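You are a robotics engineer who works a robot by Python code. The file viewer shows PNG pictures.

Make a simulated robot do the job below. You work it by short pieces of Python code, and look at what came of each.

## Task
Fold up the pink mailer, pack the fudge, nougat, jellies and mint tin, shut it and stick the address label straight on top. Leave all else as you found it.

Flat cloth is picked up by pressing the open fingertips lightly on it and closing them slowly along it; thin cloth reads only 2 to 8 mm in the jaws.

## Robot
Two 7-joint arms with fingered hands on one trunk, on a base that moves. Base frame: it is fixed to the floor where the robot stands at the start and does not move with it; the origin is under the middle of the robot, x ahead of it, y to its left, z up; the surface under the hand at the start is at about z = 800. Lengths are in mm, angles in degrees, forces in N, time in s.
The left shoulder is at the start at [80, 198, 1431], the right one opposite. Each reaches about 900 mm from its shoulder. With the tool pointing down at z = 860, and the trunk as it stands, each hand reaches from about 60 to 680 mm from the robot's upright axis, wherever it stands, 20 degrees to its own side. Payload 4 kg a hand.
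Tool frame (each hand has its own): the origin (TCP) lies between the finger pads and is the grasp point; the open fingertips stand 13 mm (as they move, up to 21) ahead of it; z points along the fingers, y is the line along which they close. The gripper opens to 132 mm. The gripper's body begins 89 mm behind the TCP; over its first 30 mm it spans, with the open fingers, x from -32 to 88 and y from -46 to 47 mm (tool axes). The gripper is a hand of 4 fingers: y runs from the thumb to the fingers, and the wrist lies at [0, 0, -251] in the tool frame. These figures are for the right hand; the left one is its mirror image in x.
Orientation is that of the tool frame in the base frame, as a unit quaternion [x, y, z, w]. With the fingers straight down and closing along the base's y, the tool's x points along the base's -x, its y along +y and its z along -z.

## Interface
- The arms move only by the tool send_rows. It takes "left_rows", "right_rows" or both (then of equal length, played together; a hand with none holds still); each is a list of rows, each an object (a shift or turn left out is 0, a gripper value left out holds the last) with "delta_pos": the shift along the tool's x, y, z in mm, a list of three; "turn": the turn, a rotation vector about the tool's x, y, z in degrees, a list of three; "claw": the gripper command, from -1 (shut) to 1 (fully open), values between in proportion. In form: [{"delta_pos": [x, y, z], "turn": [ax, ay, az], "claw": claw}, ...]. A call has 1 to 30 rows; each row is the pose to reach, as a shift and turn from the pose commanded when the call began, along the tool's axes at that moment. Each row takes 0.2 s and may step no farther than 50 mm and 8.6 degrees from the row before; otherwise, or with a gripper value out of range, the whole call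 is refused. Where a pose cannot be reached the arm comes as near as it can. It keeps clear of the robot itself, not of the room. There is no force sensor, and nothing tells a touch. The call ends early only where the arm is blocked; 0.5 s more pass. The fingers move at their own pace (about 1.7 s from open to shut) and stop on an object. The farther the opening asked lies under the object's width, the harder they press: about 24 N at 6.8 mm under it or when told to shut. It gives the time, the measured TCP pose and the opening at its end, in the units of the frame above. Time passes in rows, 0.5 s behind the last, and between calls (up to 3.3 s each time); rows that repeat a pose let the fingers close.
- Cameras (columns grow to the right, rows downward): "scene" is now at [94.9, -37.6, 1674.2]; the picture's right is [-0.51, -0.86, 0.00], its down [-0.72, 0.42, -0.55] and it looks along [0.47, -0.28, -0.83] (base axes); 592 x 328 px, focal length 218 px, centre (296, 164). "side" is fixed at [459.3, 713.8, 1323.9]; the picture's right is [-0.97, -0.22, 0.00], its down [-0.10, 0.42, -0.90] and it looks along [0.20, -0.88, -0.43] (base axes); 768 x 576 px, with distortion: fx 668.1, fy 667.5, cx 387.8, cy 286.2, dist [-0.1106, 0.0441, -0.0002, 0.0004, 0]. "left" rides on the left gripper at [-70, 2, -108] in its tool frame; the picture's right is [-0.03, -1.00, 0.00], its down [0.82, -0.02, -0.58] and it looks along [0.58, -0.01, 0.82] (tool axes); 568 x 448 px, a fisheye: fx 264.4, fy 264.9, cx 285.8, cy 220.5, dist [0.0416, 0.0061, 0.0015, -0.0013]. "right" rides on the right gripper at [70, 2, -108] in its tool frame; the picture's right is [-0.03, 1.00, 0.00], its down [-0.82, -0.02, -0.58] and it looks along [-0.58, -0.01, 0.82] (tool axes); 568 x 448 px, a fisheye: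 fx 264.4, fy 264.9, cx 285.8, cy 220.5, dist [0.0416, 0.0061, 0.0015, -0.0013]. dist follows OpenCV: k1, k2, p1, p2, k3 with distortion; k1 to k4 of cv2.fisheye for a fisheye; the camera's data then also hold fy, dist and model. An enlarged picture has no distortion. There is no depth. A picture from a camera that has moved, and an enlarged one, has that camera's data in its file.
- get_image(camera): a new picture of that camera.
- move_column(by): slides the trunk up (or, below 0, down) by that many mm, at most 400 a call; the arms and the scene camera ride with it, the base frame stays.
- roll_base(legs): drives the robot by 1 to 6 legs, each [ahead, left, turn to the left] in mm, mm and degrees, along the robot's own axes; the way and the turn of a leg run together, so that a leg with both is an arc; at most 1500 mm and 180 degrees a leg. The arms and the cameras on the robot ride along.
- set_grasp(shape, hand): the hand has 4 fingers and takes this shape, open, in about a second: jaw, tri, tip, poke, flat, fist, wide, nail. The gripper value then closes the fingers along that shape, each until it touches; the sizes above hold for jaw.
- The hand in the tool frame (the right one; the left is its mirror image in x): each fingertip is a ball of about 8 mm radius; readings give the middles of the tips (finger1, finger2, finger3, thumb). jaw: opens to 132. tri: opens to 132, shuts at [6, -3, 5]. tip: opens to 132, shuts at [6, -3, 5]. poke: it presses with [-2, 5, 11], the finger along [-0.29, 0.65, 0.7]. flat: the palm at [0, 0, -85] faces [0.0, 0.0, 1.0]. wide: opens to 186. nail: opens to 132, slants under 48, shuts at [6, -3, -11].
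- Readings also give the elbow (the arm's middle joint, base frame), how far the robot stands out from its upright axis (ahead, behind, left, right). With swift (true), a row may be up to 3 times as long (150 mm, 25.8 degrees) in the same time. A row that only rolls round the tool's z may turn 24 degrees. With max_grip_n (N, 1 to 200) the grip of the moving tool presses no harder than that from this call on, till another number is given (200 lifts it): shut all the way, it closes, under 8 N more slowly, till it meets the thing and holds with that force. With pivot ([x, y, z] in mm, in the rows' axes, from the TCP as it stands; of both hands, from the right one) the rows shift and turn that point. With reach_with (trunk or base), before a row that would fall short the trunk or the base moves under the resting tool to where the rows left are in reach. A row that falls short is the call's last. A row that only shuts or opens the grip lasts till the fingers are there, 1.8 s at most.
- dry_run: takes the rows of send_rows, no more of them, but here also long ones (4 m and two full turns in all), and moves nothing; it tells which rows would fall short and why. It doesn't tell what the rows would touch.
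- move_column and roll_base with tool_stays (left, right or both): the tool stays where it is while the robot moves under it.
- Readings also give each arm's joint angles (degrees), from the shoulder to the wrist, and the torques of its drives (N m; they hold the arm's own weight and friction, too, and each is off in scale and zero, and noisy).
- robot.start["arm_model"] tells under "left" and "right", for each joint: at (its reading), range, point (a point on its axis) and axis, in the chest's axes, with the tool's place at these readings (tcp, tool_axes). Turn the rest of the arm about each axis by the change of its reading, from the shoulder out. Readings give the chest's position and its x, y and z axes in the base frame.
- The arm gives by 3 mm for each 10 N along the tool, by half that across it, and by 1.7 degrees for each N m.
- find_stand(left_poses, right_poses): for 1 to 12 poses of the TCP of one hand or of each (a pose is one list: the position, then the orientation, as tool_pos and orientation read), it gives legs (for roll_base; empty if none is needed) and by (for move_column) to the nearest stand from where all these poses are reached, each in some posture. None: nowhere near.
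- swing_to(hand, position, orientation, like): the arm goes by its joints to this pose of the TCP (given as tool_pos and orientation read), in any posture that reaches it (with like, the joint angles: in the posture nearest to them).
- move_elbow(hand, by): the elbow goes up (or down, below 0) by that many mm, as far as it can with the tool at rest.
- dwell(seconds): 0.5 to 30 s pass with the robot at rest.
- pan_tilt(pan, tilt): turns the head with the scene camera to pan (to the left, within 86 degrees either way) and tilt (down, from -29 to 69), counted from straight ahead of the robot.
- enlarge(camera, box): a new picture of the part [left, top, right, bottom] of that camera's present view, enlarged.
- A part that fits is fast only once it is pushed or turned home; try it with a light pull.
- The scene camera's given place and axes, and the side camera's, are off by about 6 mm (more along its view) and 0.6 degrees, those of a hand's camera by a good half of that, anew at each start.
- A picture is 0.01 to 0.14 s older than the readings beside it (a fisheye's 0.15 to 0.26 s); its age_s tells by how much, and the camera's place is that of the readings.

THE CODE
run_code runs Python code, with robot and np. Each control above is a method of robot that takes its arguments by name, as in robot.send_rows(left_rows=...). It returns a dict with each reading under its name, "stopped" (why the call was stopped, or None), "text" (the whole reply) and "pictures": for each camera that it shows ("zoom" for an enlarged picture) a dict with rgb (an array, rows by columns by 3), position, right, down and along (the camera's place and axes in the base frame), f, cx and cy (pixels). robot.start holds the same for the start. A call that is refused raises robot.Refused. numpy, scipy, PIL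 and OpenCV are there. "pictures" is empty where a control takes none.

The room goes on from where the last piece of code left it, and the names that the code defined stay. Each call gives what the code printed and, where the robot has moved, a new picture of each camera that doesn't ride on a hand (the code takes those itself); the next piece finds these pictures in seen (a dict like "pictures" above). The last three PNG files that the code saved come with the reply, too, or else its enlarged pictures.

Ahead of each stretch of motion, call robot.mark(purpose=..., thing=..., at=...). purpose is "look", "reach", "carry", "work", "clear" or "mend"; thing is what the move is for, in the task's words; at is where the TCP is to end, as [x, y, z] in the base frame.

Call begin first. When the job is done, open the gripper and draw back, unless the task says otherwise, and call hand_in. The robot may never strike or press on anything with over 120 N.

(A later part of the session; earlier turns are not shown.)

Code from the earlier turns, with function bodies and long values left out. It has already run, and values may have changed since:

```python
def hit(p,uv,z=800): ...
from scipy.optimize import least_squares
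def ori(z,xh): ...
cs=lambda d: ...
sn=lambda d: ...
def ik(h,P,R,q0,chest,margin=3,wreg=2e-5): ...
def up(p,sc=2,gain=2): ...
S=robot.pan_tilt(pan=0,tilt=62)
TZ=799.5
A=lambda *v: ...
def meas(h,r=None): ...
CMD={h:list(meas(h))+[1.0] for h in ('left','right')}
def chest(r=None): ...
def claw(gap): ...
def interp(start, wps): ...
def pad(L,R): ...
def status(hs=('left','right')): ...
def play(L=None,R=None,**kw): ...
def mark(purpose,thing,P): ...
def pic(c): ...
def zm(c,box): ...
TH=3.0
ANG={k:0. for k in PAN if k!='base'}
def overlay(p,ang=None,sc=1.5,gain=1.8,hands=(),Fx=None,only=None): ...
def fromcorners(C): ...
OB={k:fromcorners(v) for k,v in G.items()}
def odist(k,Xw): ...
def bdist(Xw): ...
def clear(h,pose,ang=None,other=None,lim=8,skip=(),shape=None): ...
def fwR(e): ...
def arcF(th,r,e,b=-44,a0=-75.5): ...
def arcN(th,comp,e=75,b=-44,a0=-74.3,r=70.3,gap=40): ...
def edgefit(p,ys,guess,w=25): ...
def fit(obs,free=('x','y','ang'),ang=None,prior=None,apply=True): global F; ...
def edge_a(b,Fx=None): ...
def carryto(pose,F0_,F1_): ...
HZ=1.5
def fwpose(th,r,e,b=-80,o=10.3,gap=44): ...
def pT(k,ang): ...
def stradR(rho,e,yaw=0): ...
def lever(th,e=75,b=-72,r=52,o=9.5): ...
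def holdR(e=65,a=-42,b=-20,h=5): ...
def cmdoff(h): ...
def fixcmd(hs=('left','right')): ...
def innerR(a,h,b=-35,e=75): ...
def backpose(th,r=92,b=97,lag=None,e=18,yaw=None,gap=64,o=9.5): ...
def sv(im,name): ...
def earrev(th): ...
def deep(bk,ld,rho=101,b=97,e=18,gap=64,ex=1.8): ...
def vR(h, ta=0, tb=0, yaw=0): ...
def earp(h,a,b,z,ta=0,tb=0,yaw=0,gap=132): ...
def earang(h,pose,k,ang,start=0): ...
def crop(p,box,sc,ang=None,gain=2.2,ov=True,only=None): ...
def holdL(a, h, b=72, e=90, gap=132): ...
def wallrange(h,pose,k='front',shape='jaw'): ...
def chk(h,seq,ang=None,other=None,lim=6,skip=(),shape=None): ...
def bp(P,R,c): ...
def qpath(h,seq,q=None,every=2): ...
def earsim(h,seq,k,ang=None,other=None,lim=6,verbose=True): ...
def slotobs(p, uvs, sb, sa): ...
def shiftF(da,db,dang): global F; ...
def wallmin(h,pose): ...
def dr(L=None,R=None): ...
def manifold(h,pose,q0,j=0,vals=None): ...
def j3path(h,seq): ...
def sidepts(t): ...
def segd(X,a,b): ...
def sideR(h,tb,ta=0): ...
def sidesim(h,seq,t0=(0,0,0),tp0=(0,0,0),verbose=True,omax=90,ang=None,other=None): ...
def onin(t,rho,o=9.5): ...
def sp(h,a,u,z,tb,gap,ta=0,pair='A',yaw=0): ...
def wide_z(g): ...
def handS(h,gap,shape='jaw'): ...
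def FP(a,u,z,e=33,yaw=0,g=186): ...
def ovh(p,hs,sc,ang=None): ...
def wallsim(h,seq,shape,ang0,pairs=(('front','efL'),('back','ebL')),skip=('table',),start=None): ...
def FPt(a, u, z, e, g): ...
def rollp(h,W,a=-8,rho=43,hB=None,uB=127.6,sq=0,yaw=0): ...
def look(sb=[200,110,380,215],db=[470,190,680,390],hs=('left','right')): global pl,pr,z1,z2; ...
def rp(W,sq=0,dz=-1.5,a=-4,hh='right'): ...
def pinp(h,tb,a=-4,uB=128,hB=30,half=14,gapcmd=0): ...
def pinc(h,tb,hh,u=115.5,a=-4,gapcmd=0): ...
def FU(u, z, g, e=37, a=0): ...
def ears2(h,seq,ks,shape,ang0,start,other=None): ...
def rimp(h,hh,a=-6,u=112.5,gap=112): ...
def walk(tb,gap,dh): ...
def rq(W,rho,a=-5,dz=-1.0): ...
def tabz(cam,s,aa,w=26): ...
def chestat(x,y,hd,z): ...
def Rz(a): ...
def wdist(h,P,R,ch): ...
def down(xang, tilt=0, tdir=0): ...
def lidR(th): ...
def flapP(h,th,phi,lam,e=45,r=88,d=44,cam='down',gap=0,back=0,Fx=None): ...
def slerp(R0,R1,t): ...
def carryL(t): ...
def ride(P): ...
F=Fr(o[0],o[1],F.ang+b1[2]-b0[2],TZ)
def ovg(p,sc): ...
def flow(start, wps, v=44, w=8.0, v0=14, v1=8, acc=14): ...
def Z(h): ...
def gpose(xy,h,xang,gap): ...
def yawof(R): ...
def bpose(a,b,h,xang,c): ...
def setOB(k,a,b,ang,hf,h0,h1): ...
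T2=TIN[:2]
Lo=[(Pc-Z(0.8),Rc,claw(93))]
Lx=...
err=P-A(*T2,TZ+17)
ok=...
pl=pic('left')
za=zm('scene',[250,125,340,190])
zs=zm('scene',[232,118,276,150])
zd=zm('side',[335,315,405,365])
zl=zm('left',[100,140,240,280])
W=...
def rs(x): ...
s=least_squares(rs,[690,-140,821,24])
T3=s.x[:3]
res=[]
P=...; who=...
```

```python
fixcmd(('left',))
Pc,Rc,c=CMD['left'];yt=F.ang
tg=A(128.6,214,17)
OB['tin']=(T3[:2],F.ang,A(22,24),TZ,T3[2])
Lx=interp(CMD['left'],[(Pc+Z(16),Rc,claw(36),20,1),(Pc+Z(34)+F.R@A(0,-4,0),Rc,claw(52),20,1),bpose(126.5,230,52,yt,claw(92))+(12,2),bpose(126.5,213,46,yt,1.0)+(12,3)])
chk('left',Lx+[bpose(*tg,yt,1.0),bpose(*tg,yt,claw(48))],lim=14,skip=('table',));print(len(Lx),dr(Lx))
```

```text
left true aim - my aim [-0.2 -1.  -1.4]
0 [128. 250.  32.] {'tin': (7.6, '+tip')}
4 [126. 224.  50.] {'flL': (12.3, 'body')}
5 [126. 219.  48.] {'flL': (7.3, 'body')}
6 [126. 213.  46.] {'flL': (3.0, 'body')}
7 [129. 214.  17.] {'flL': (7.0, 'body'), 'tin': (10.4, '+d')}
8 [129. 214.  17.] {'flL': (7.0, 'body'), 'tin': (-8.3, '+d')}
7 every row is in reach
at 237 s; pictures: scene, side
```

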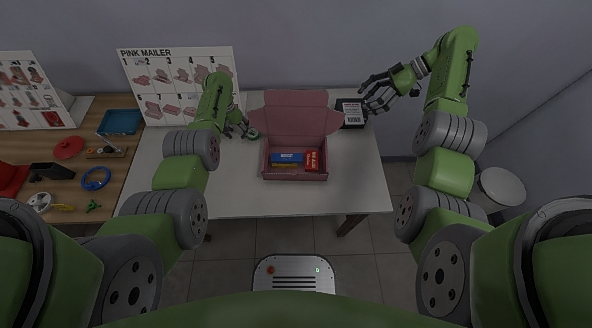

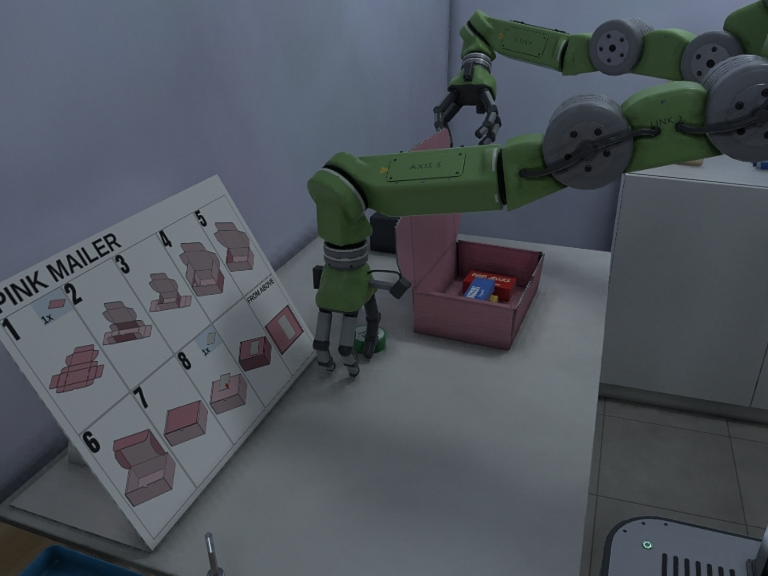

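```python
def tinp(a,b,h,tilt,gap): return (F.w(A(a,b,h)),down(yt,tilt,F.ang+90),claw(gap))
Lx=interp(CMD['left'],[(Pc+Z(16),Rc,claw(36),20,1),(Pc+Z(32)+F.R@A(0,-4,0),Rc,claw(52),20,1),tinp(128,232,48,3,92)+(12,2),tinp(128,216,42,4,132)+(12,3)])
chk('left',Lx,lim=14,skip=('table',))
mark('mend','mint tin',F.w(A(128,216,17)))
ok=play(L=Lx,max_grip_n=12)
status(('left',))
TIN=T3
pl=pic('left');sv(ovg(pl,1.5),'o1.png');sv(ovg(zm('side',[310,230,450,380]),1.3),'o2.png')
```

```text
0 [128. 250.  32.] {'tin': (7.6, '+tip')}
1 [128. 246.  48.] {'tin': (13.2, '+tip')}
NOTE ["left joints allow a turn about the tool's z of: [110.0, -240.0]"]
left tcp [127.9 215.4  43.7] err [-0.1 -0.6  1.7] rot err [ 0.2  0.  -0.1] gap 132.1 q [2.5, 34.5, 28.7, 22.8, 36.5, -104.1, -61.5]
    tips [[109.4, 141.3, 42.5], [146.2, 140.6, 42.7], [146.3, 288.3, 32.4], [110.4, 288.6, 33.6]] 
    tool [[-18.4, 73.9, 6.1], [18.4, 74.5, 5.9], [18.3, -73.5, 6.4], [-17.6, -73.7, 5.2]] tq [-0.15, 16.73, 18.06, 5.52, 0.14, -0.11, 0.05]
clock 239.7 chest [34.9, -230.7, 1336.0]
at 240 s; pictures: scene, side, o1.png, o2.png
```

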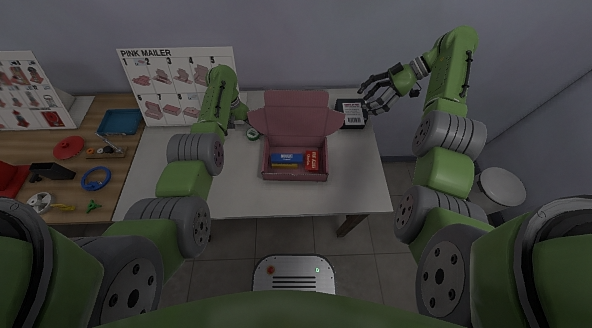

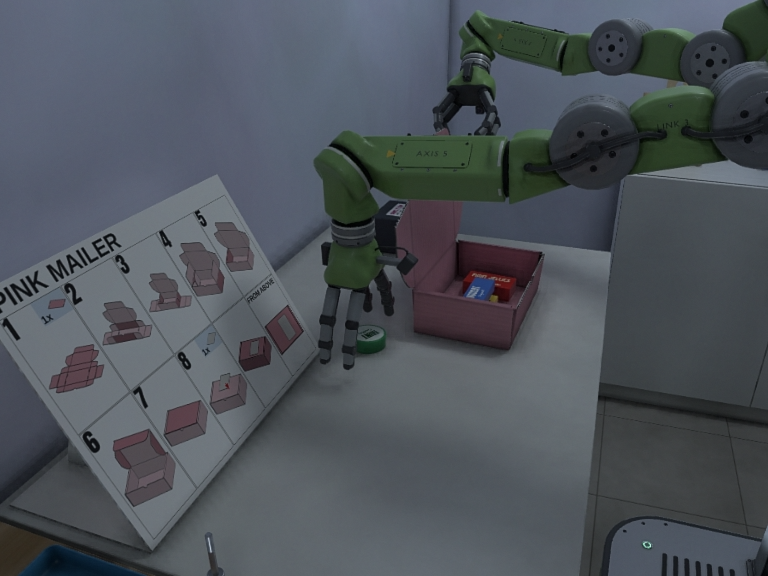

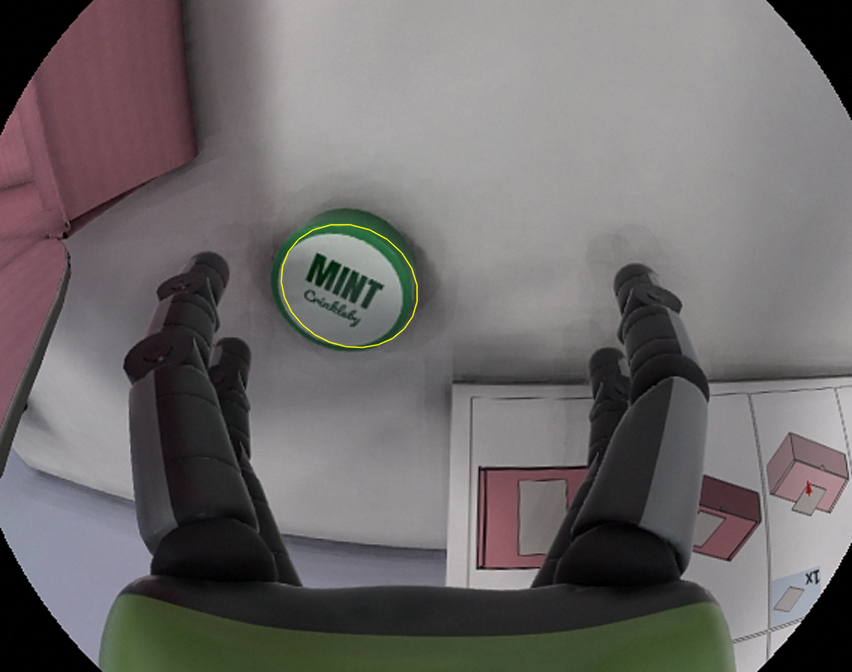

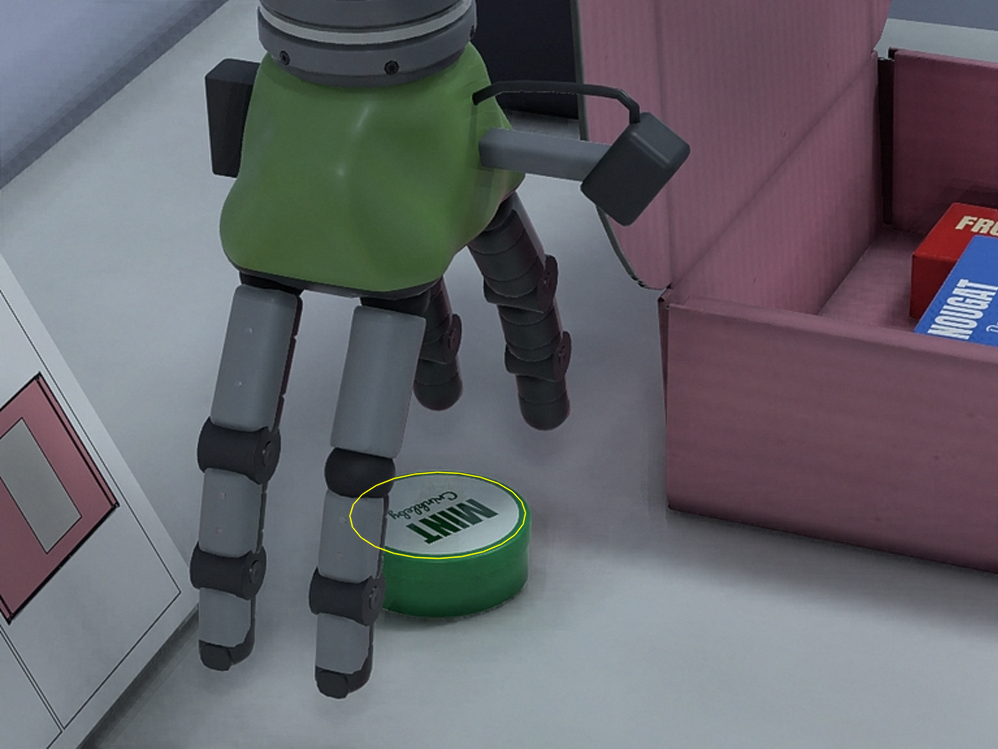

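```python
Lx=interp(CMD['left'],[tinp(128.5,215,26,2,132)+(10,2),tinp(128.5,215,17.5,1,132)+(5,2)])
mark('mend','mint tin',Lx[-1][0])
ok=play(L=Lx)
P,R=meas('left');print(F.l(P))
if ok and P[2]-TZ<20.5:
    ok=play(L=[(CMD['left'][0],CMD['left'][1],claw(34))],max_grip_n=12)
status(('left',))
pl=pic('left');sv(ovg(pl,1.5),'o1.png');sv(ovg(zm('side',[310,230,450,380]),1.3),'o2.png')
```

```text
NOTE ["left joints allow a turn about the tool's z of: [110.0, -240.0]"]
[129.31933222 215.39547202  19.7       ]
NOTE ["left joints allow a turn about the tool's z of: [110.0, -240.0]"]
left tcp [129.1 215.5  19.6] err [0.6 0.5 2.1] rot err [-0.1  0.4  0. ] gap 42.3 q [1.3, 38.1, 22.0, 21.6, 31.2, -98.4, -62.7]
    tips [[111.6, 190.8, 15.2], [146.5, 188.6, 14.6], [147.1, 246.5, 14.0], [110.1, 245.3, 14.0]] 
    tool [[-17.5, 24.6, 5.0], [17.4, 26.8, 5.4], [18.0, -31.1, 4.9], [-19.0, -30.0, 5.2]] tq [-0.22, 17.3, 17.94, 5.47, 0.12, -0.13, 0.02]
clock 243.4 chest [35.0, -230.7, 1336.0]
at 243 s; pictures: scene, side, o1.png, o2.png
```

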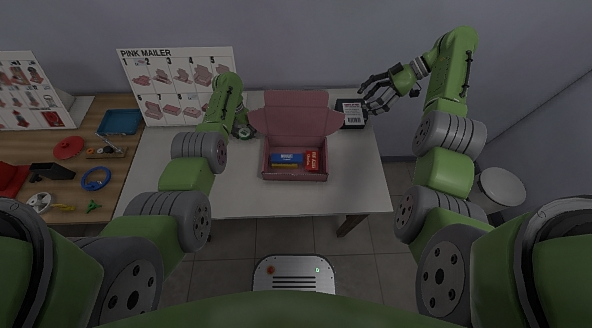

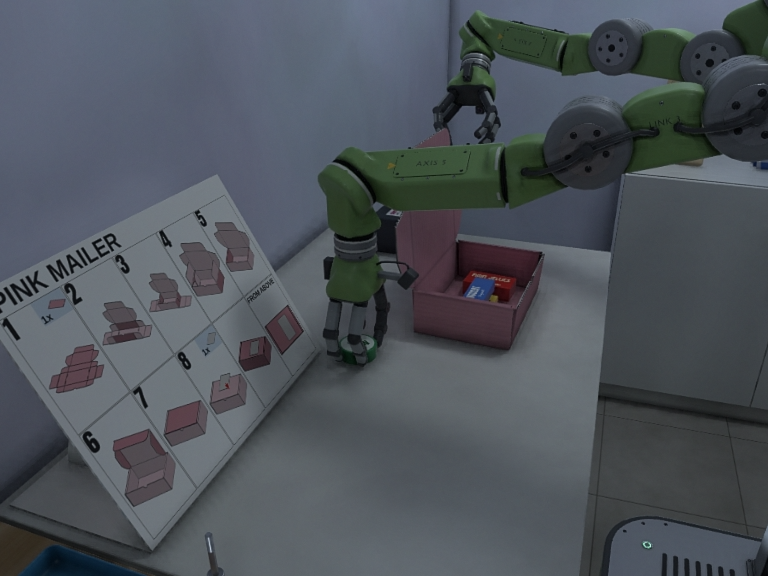

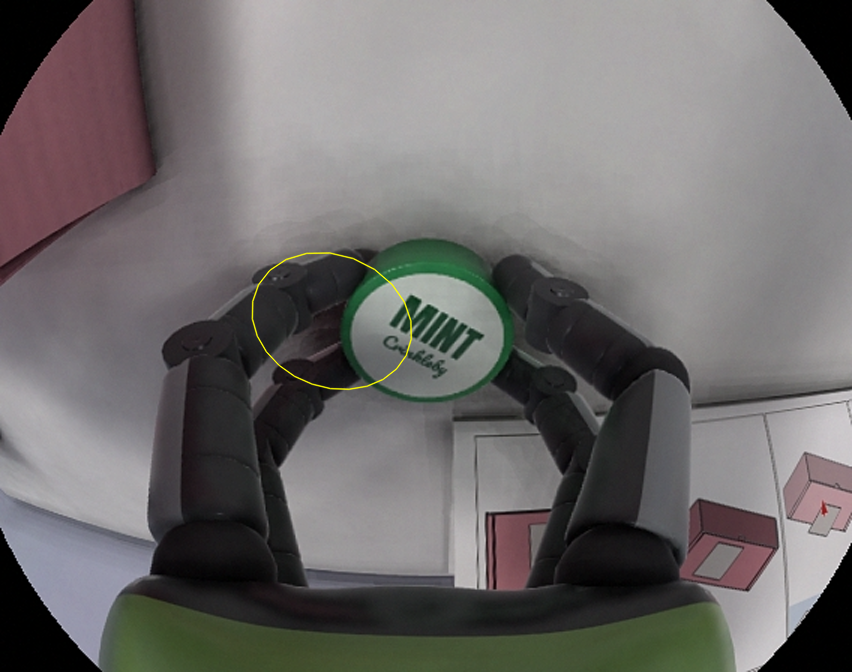

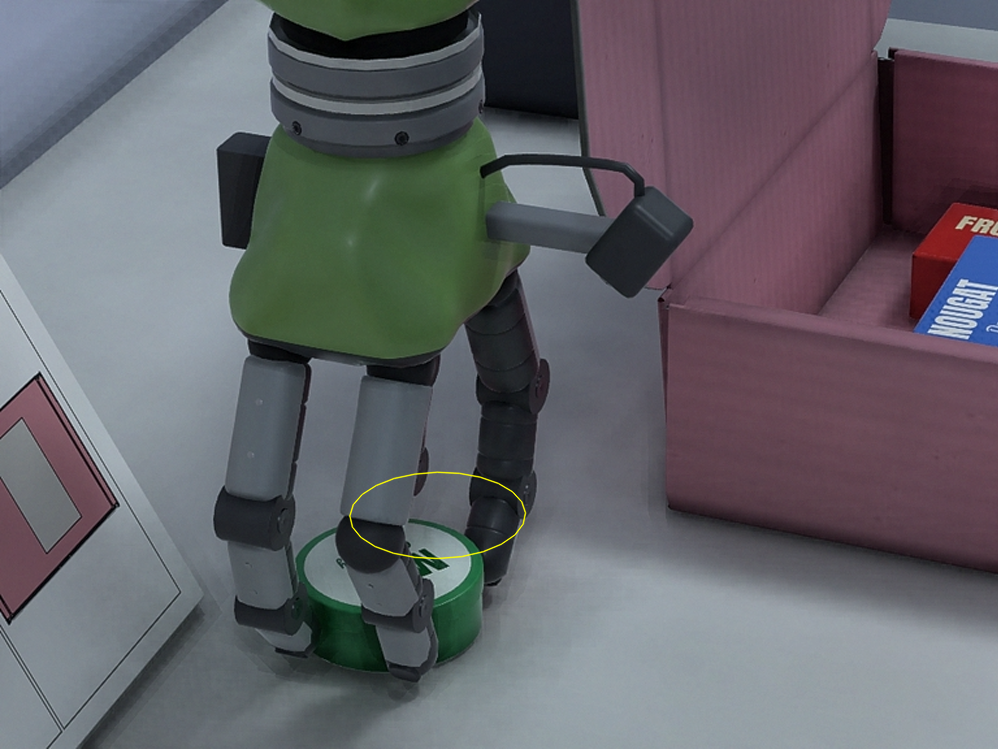

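```python
J=np.array([F.l(hit(za,A(*uv)/1.8,TZ+28.9)) for uv in ((631,229),(746,231),(742,404),(623,402))]);print(J.round(1),J.mean(0))
Pc,Rc,c=CMD['left'];hT=meas('left')[0][2]-TZ
def tc(a,b,h,dy): return (F.w(A(a,b,h)),Rz(dy)@Rc,c)
bT=J.mean(0)[1]-0.5
Lx=flow(CMD['left'],[tc(126,226,42,0),tc(105,252,78,-3),tc(25,240,112,-18),tc(-12,110,122,-58),tc(-3,-20,116,-88),tc(-2,bT,92,-90),tc(-2,bT,28.9+hT,-90)],v=40,v0=9,v1=5,acc=11)
chk('left',[(p[0],p[1],claw(42)) for p in Lx],lim=12,skip=('tin','table','base'));print(len(Lx),dr(Lx))
for p in Lx[-6:]: print(F.l(p[0]).round(),round(yawof(p[1])))
```

```text
[[ 42.1 -39.6  28.9]
 [ 42.1 -89.9  28.9]
 [-42.4 -85.8  28.9]
 [-42.6 -36.1  28.9]] [ -0.19984721 -62.84793342  28.9       ]
0 [127. 220.  31.] {'flL': (12.0, 'body')}
17 [ -2. -63.  48.] {'jellies': (6.1, '-tip')}
18 every row is in reach
[ -6.  22. 119.] -88
[ -3. -13. 117.] -95
[ -2. -50. 106.] -98
[ -2. -63.  80.] -99
[ -2. -63.  59.] -99
[ -2. -63.  48.] -99
at 243 s; pictures: scene, side
```

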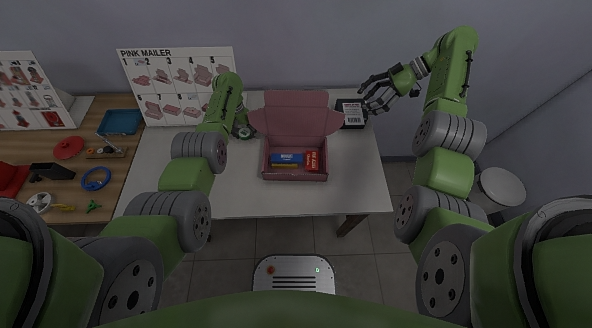

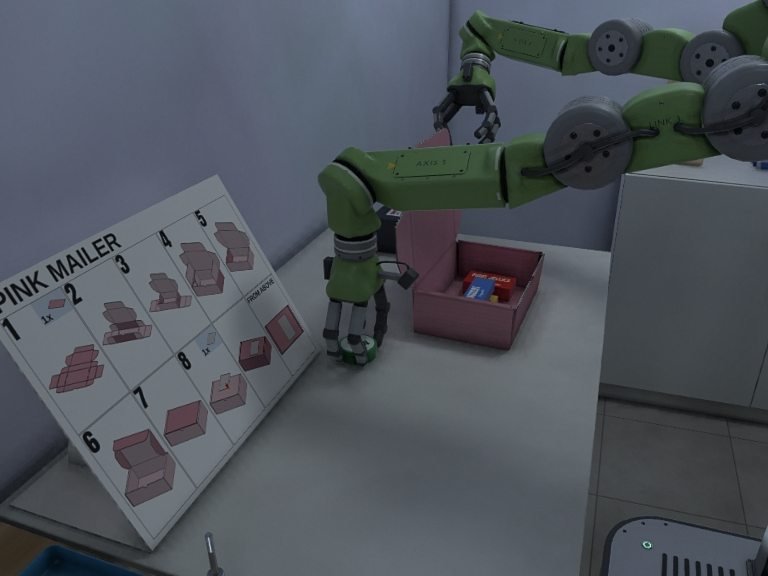

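```python
mark('carry','mint tin',Lx[-1][0])
ok=play(L=Lx)
status(('left',))
look(sb=[220,85,380,200],db=[380,190,580,370])
```

```text
NOTE ["left joints allow a turn about the tool's z of: [70.0, -290.0]"]
left tcp [ -2.5 -64.2  50.6] err [-0.5 -0.9  2.1] rot err [ 0.2 -0.  -0.2] gap 42.4 q [-32.1, 13.7, 42.3, 39.9, 40.8, -119.1, -109.0]
    tips [[-27.2, -46.6, 46.1], [-28.4, -81.9, 46.4], [28.4, -82.3, 45.1], [26.8, -44.9, 45.7]] 
    tool [[-17.5, 24.6, 5.0], [17.8, 25.7, 4.6], [18.0, -31.1, 4.9], [-19.4, -29.3, 4.5]] tq [0.63, 14.25, 18.6, 5.16, 0.1, -0.06, 0.02]
clock 247.6 chest [33.7, -230.8, 1335.0]
at 248 s; pictures: scene, side, o1.png, o2.png, o3.png
```

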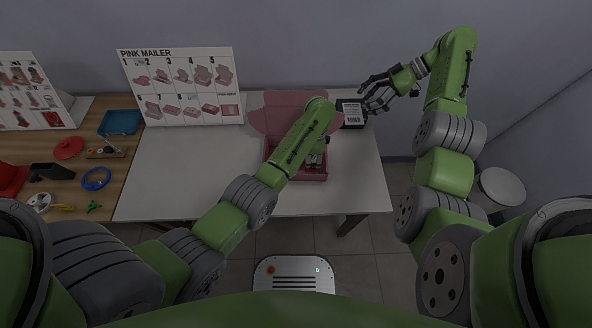

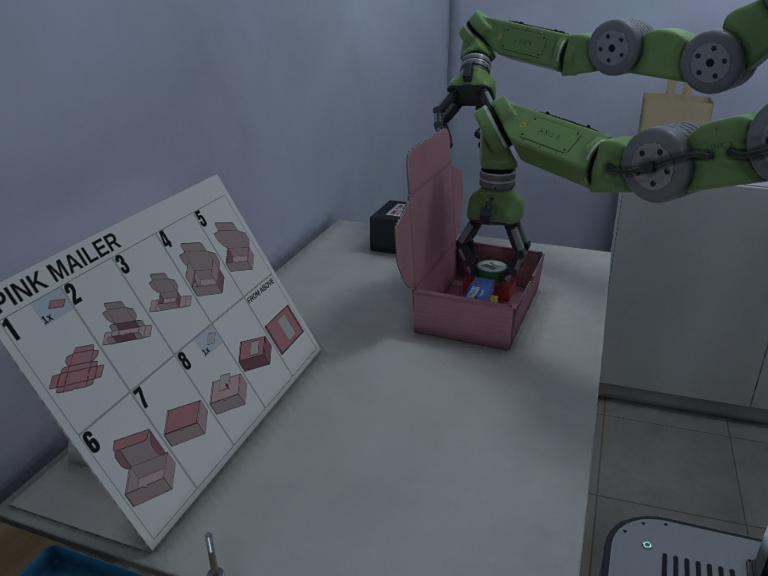

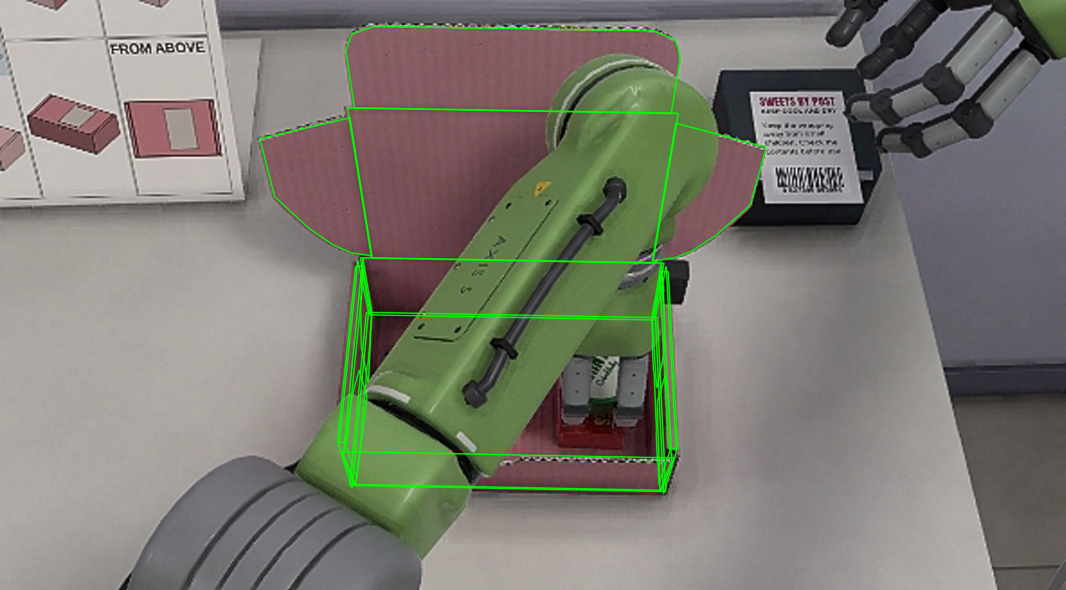

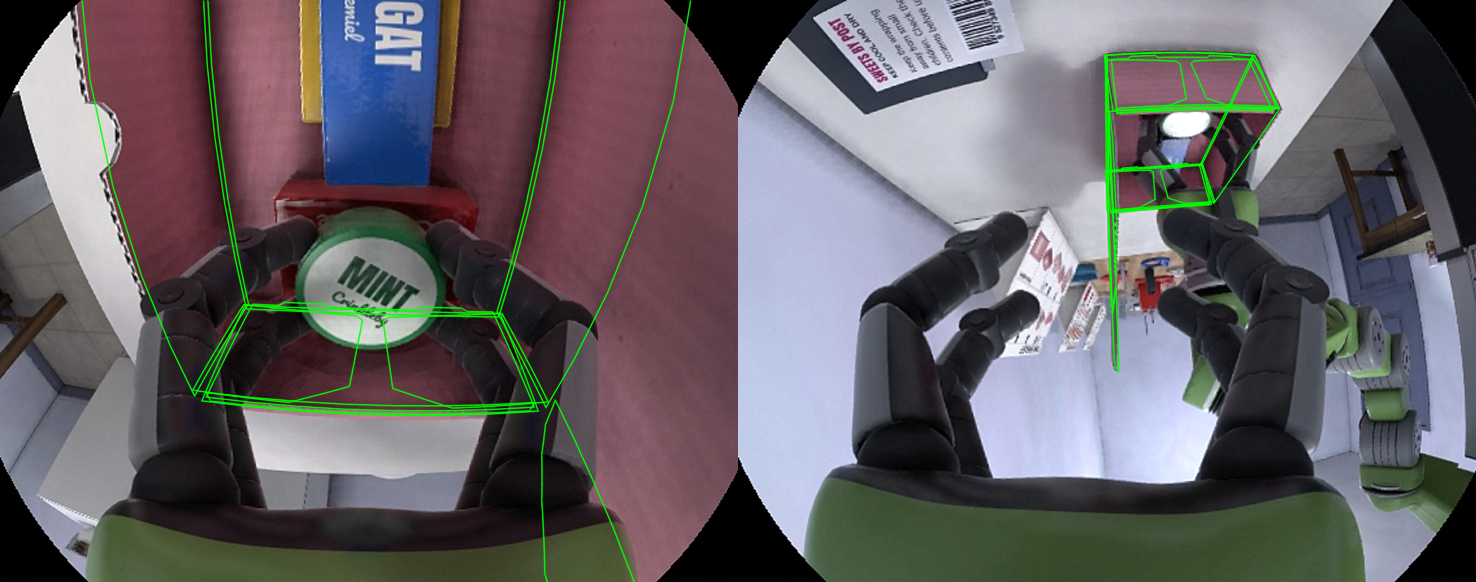

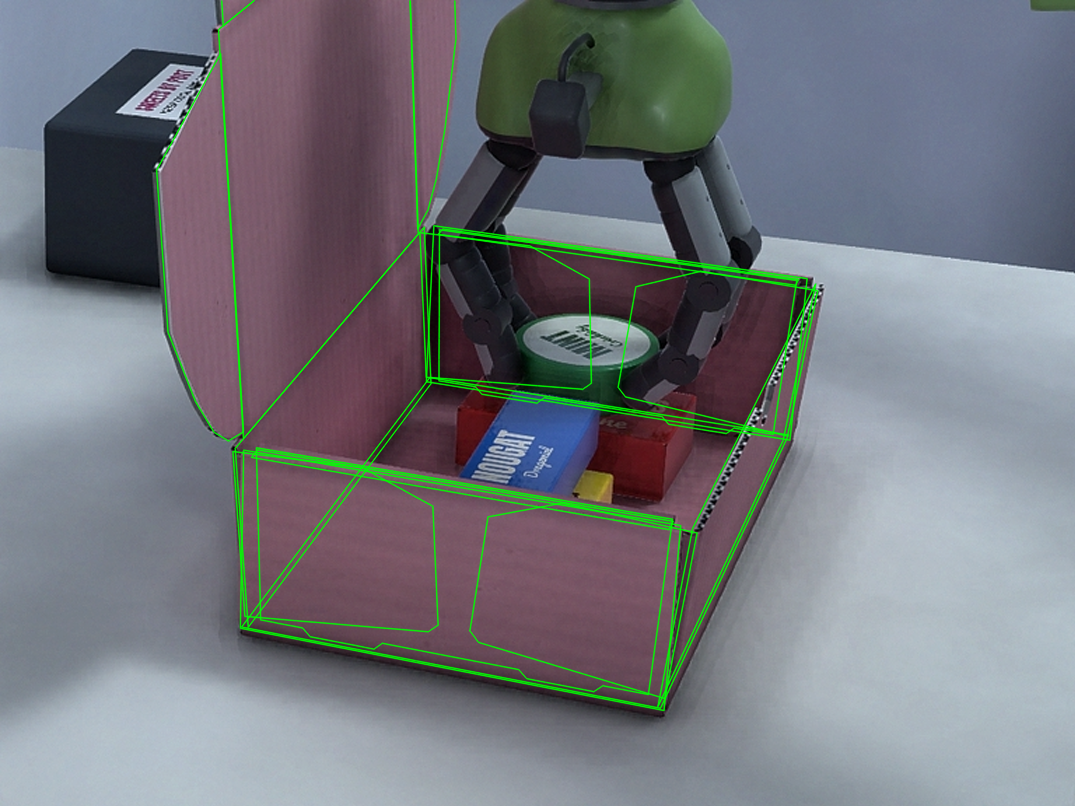

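```python
setOB('jellies',0,-62.8,0,(42,25),3,28.9);setOB('tin',0,-63,0,(24,24),28.9,50.5)
print(TH,HZ,[ (pT('lid',dict(ANG,lid=l))[0]@A(147.5,0,HZ)+pT('lid',dict(ANG,lid=l))[1]).round(1) for l in (0,40)],ANG)
def angs(th,phi=92,tk=0): return dict(ANG,lid=th+90-ANG['back'],flL=phi,flR=phi,tuck=tk)
def flapP(h,th,phi,lam,e=45,r=88,d=40,gap=0,back=0,dr_=0,dd=0,dn=0):
    s=1 if h=='left' else -1;Rk,tk=pT('flL' if s>0 else 'flR',angs(th,phi))
    er=A(1.,0,0);ed=A(0,s,0.);n=A(0,0,1.)
    w0=cs(e)*ed+sn(e)*er;upv=-sn(e)*ed+cs(e)*er;w=cs(lam)*w0-sn(lam)*n
    R=Rk@ori(-w,s*upv);tip=Rk@(A(147.5+r+dr_,s*(106+d+dd),TH/2+dn)+back*w0)+tk
    return F.w(tip-R@A(0,0,4)),F.R@R,claw(gap)
th0=ANG['lid']-5
for h in ('left','right'):
    q=np.array([20,20,44,31,98,-138,-128.]);print(h)
    for th,phi,lam in [(th0,0,0),(th0,30,10),(th0,60,20),(th0,92,30),(15,92,30),(30,92,30),(36,92,30)]:
        p=flapP(h,th,phi,lam,gap=3+lam/8);q,ep,er=ik(h,p[0],p[1],q,chest());print('  ',round(th),phi,lam,F.l(p[0]).round(),q.round(),round(ep,1),round(wdist(h,p[0],p[1],chest())),clear(h,p,angs(th,phi),lim=12,skip=('flL','flR')))
for tk in (60,80,90,100,105): print(tk,clear('right',flapP('right',35,92,30,gap=7),angs(35,92,tk),lim=25,skip=('flR',)))
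```

```text
3.0 1.5 [array([82.7,  0. , 72.2]), array([82.7,  0. , 72.2])] {'front': np.float64(84.908024898811), 'back': 85, 'lid': np.float64(0.5804241674345664), 'tuck': 0.0, 'efL': 93, 'ebL': 93, 'outL': 90, 'rimL': 90, 'inL': 90, 'flL': 0.0, 'efR': 90, 'ebR': 90, 'outR': 90, 'rimR': 90, 'inR': 90, 'flR': 0.0, 'tilt': 0, 'piv': np.float64(-40.65505360532288)}
left
   -4 0 0 [ 90. 149. 163.] [  13.   28.   37.   29.   95. -135. -133.] 0.0 586 {}
   -4 30 10 [ 69. 143. 164.] [  13.    6.   52.   45.   91. -126. -112.] 0.0 519 {}
   -4 60 20 [ 54. 129. 165.] [  12.  -13.   59.   62.   80. -111.  -96.] 0.0 453 {}
   -4 92 30 [ 47. 107. 166.] [  4. -28.  59.  79.  59. -88. -78.] 0.0 394 {}
   15 92 30 [ 18. 107. 149.] [   6.  -38.   46.   91.   63.  -60. -110.] 0.0 382 {}
   30 92 30 [  1. 107. 129.] [   7.  -36.   31.   94.   84.  -45. -147.] 0.0 417 {}
   36 92 30 [ -5. 107. 120.] [   7.  -33.   23.   93.   98.  -43. -165.] 0.0 439 {}
right
   -4 0 0 [  90. -149.  163.] [  15.   24.   41.   31.   96. -136. -131.] 0.0 577 {}
   -4 30 10 [  69. -143.  164.] [  15.    3.   54.   47.   91. -127. -111.] 0.0 509 {}
   -4 60 20 [  54. -129.  165.] [  14.  -15.   60.   63.   80. -111.  -95.] 0.0 444 {}
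   -4 92 30 [  47. -107.  166.] [  6. -31.  60.  80.  59. -87. -78.] 0.0 385 {}
   15 92 30 [  18. -107.  149.] [   7.  -40.   47.   93.   62.  -59. -110.] 0.0 376 {}
   30 92 30 [   1. -107.  129.] [   8.  -38.   30.   95.   84.  -44. -147.] 0.0 411 {}
   36 92 30 [  -5. -107.  120.] [   9.  -35.   23.   95.   98.  -42. -166.] 0.0 434 {}
60 {'lid': (14.9, '-tip'), 'outR': (21.4, '-d'), 'rimR': (19.8, '-tip'), 'inR': (21.3, '-tip')}
80 {'lid': (14.9, '-tip'), 'tuck': (8.0, '+m'), 'outR': (21.4, '-d'), 'rimR': (19.8, '-tip'), 'inR': (21.3, '-tip')}
90 {'lid': (14.9, '-tip'), 'tuck': (-0.8, '+m'), 'outR': (21.4, '-d'), 'rimR': (19.8, '-tip'), 'inR': (21.3, '-tip')}
100 {'lid': (14.9, '-tip'), 'tuck': (-6.3, '+m'), 'outR': (21.4, '-d'), 'rimR': (19.8, '-tip'), 'inR': (21.3, '-tip')}
105 {'lid': (14.9, '-tip'), 'tuck': (-8.8, '+m'), 'outR': (21.4, '-d'), 'rimR': (19.8, '-tip'), 'inR': (21.3, '-tip')}
at 248 s; pictures: none, as the robot has not moved
```

```python
fixcmd()
Pc,Rc,c=CMD['left']
Lo=[(Pc+F.R@A(0,1,-2),Rc,c),(Pc+F.R@A(0,1,-2),Rc,claw(62))]
preL=flapP('left',th0,0,0,back=68,gap=40);preR=flapP('right',th0,0,0,back=68,gap=40)
inL_=flapP('left',th0,0,0,back=0,gap=26);inR_=flapP('right',th0,0,0,back=0,gap=26)
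Lx=flow(Lo[-1],[(F.w(A(-2,-62,82)),Rc,claw(62)),(F.w(A(-4,-25,122)),slerp(Rc,preL[1],.1),claw(56)),(F.w(A(5,130,182)),slerp(Rc,preL[1],.7),claw(44)),(preL[0]+F.R@A(-30,6,4),preL[1],claw(40)),preL],v1=12)
Lx+=flow(preL,[inL_],v=24,v0=12,v1=8)
Rx=flow(CMD['right'],[preR],v=20,v0=8,v1=12);Rx+=flow(preR,[inR_],v=24,v0=12,v1=8)
Rx=[tuple(CMD['right'])]*(len(Lx)-len(Rx))+Rx
chk('left',Lx,lim=10,skip=('tin','jellies'));chk('right',Rx,lim=10);print(len(Lx),dr(Lx,Rx))
```

```text
left true aim - my aim [-0.3  1.2  1.3]
right true aim - my aim [0. 0. 0.]
15 every row is in reach
at 248 s; pictures: scene, side
```

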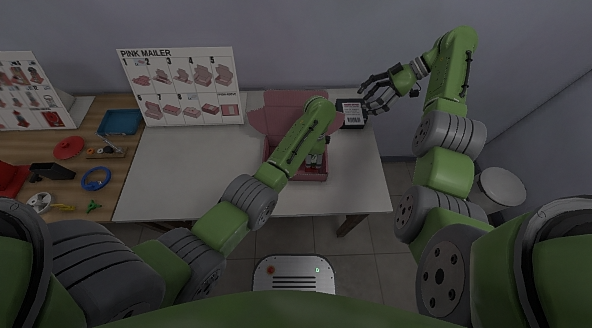

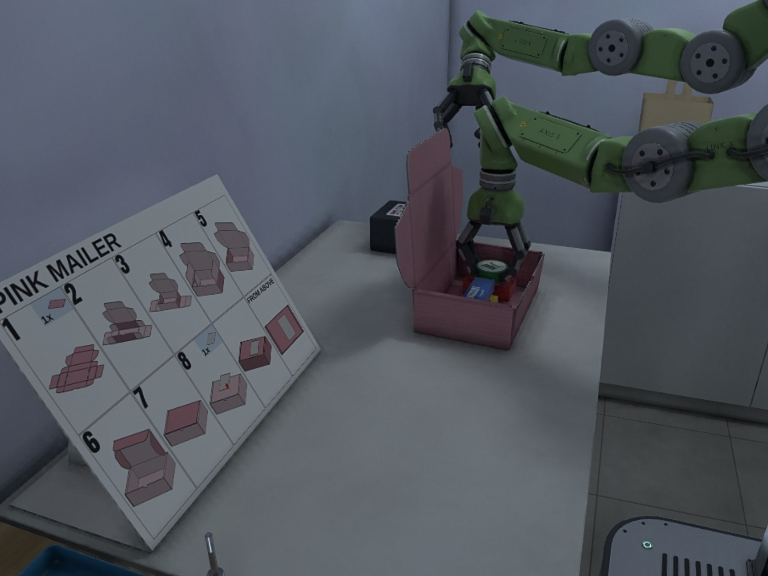

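```python
mark('carry','mint tin',Lo[0][0])
ok=play(L=Lo,max_grip_n=12)
print(F.l(meas('left')[0]),S['left_finger_gap'])
Lx=flow(Lo[-1],[(F.w(A(-2,-62,82)),Rc,claw(62)),(F.w(A(-4,-25,122)),slerp(Rc,preL[1],.1),claw(56)),(F.w(A(5,130,182)),slerp(Rc,preL[1],.7),claw(44)),(preL[0]+F.R@A(-30,6,4),preL[1],claw(40)),preL],v1=8)
Rx=flow(CMD['right'],[preR],v=20,v0=8,v1=8);Rx=[tuple(CMD['right'])]*(len(Lx)-len(Rx))+Rx
mark('reach','pink mailer',preL[0])
ok=ok and play(Lx,Rx)
status()
look(sb=[220,85,380,200],db=[350,150,580,370])
```

```text
NOTE ["left joints allow a turn about the tool's z of: [60.0, -290.0]"]
[ -2.609544   -62.41903736  50.        ] 62.5
NOTE ["left joints allow a turn about the tool's z of: [70.0, -310.0]", "right joints allow a turn about the tool's z of: [310.0, -70.0]"]
left tcp [ 93.4 199.2 208.3] err [ 0.   2.3 -2.4] rot err [0.  0.1 0.1] gap 40.2 q [17.1, 32.3, 43.7, 20.7, 100.9, -143.4, -128.9]
    tips [[64.7, 208.8, 194.3], [66.4, 182.7, 220.3], [122.1, 183.3, 215.1], [120.1, 208.3, 190.2]] 
    tool [[-18.3, 27.5, 4.6], [18.6, 27.9, 4.6], [17.7, -28.0, 4.9], [-17.7, -28.0, 4.9]] tq [-0.11, 16.54, 18.11, 5.34, 0.62, 0.42, -0.03]
right tcp [  92.9 -198.1  209.3] err [-0.4 -1.1 -1.4] rot err [0.1 0.3 0.2] gap 39.7 q [19.6, 29.6, 45.1, 23.8, 104.3, -147.1, -124.8]
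    tips [[63.7, -207.3, 195.0], [65.6, -180.8, 221.4], [120.4, -181.9, 217.1], [119.8, -207.6, 190.2]] 
    tool [[18.2, 28.0, 5.3], [-19.2, 28.2, 5.4], [-18.4, -26.8, 4.3], [18.7, -28.3, 5.1]] tq [0.41, 20.76, 10.11, 4.27, 1.12, 0.38, 0.07]
clock 252.2 chest [34.5, -230.1, 1335.4]
at 252 s; pictures: scene, side, o1.png, o2.png, o3.png
```

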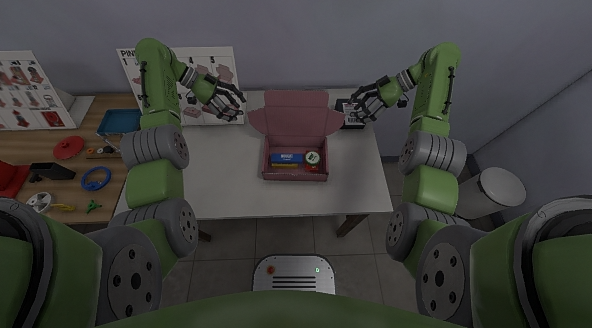

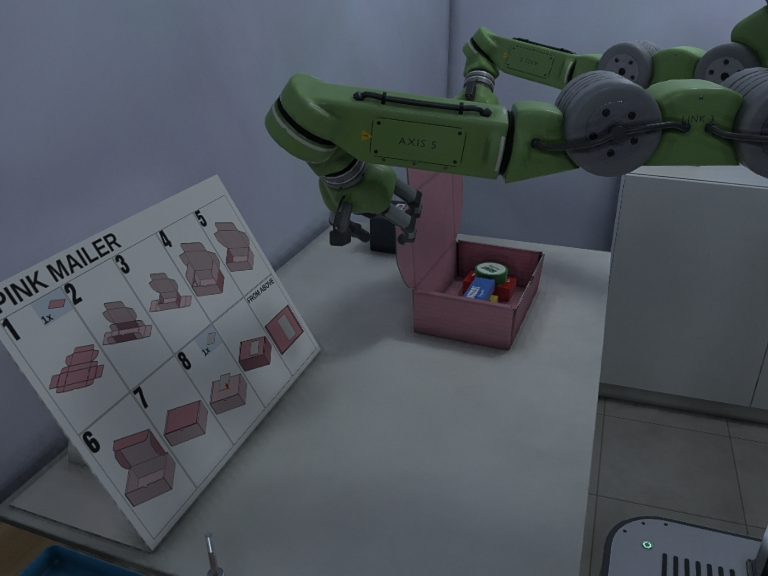

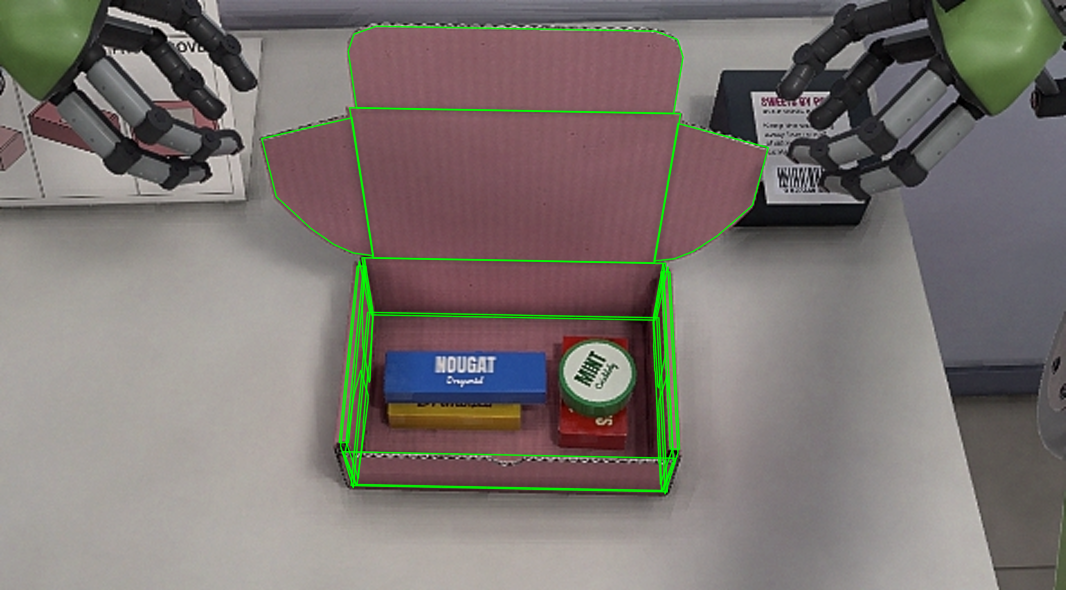

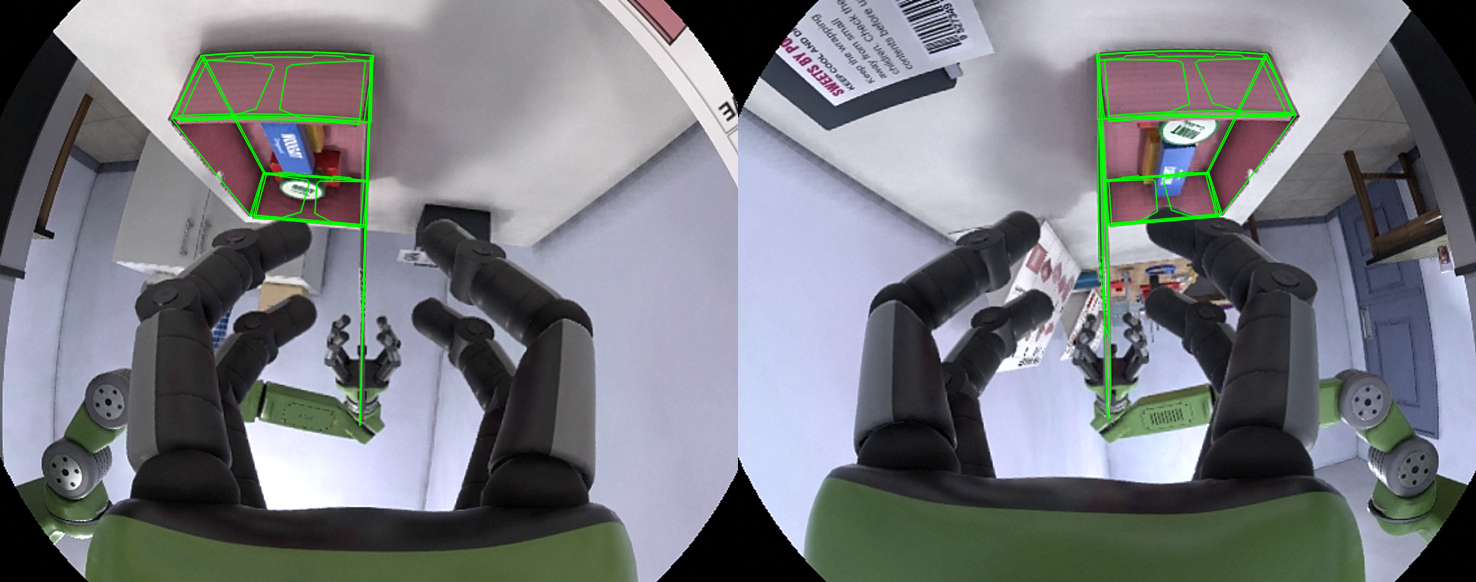

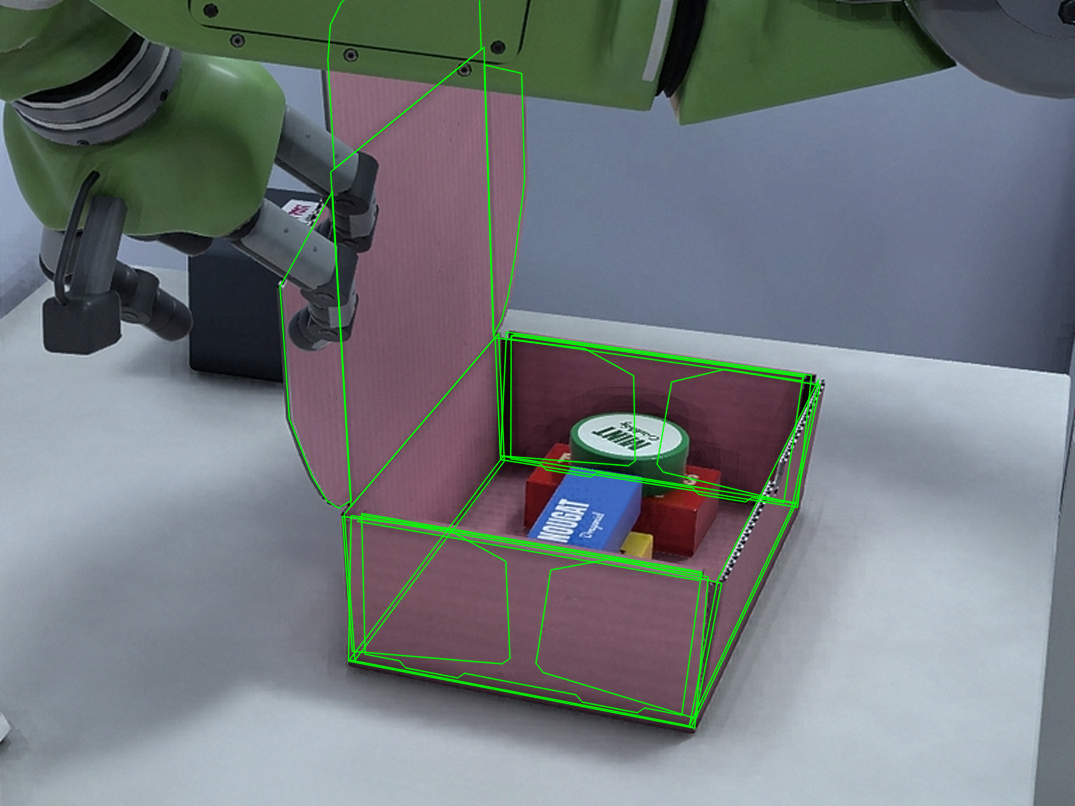

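```python
inL_=flapP('left',th0,0,0,gap=20,dd=-0.5);inR_=flapP('right',th0,0,0,gap=20,dd=-0.5)
Lx=flow(CMD['left'],[inL_],v=24,v0=10,v1=6);Rx=flow(CMD['right'],[inR_],v=24,v0=10,v1=6)
mark('reach','pink mailer',inL_[0])
ok=play(Lx,Rx,max_grip_n=10)
e=[np.linalg.norm(meas(h)[0]-CMD[h][0]) for h in ('left','right')];print(e)
if ok and max(e)<5:
    ok=play([(inL_[0],inL_[1],-1.0)],[(inR_[0],inR_[1],-1.0)],max_grip_n=10)
status()
def padsfl(h,a=None):
    s=1 if h=='left' else -1;Rk,tk=pT('flL' if s>0 else 'flR',a or ANG);P,R=meas(h)
    Y=(F.l(P+np.array(S[h+'_fingertips'])@R.T)-tk)@Rk;return np.c_[Y[:,0]-147.5,s*Y[:,1]-106,Y[:,2]-1.5].round(1)
for h in ('left','right'): print(h,padsfl(h).tolist())
look(sb=[220,85,380,200],db=[350,150,580,370])
```

```text
NOTE ["left joints allow a turn about the tool's z of: [50.0, -320.0]", "right joints allow a turn about the tool's z of: [320.0, -50.0]"]
[np.float64(1.4723142438094439), np.float64(2.0317307390934687)]
NOTE ["left joints allow a turn about the tool's z of: [50.0, -320.0]", "right joints allow a turn about the tool's z of: [310.0, -50.0]"]
left tcp [ 89.3 148.1 163.9] err [-0.4 -0.2  1.1] rot err [-0.   0.3 -0.3] gap 0.0 q [12.3, 27.2, 39.6, 27.8, 94.5, -134.4, -133.4]
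    tips [[80.5, 157.8, 148.7], [83.1, 131.6, 173.2], [96.6, 131.8, 173.3], [95.0, 156.7, 147.7]] 
    tool [[-18.1, 7.6, 4.4], [17.9, 6.9, 5.5], [18.6, -6.5, 4.5], [-17.2, -6.9, 5.0]] tq [0.93, 17.23, 18.26, 5.52, 0.51, 0.47, 0.02]
right tcp [  88.2 -147.   162.2] err [-1.5  1.4 -0.6] rot err [-0.   0.4  0.2] gap 0.2 q [14.6, 24.3, 40.1, 32.2, 96.9, -137.2, -130.0]
    tips [[80.1, -156.9, 146.3], [82.1, -130.8, 171.8], [95.9, -130.5, 171.1], [92.2, -157.0, 145.1]] 
    tool [[18.7, 6.8, 4.7], [-17.9, 6.8, 5.0], [-18.4, -7.0, 4.9], [18.9, -5.4, 4.7]] tq [1.24, 20.51, 10.53, 4.61, 1.01, 0.25, 0.03]
clock 255.3 chest [34.6, -229.9, 1335.4]
left [[76.0, 51.8, 8.1], [100.7, 25.6, 7.4], [101.8, 25.8, -6.0], [76.2, 50.7, -6.4]]
right [[73.6, 50.9, 8.3], [99.3, 24.8, 8.2], [99.6, 24.5, -5.6], [73.4, 51.0, -3.9]]
at 255 s; pictures: scene, side, o1.png, o2.png, o3.png
```

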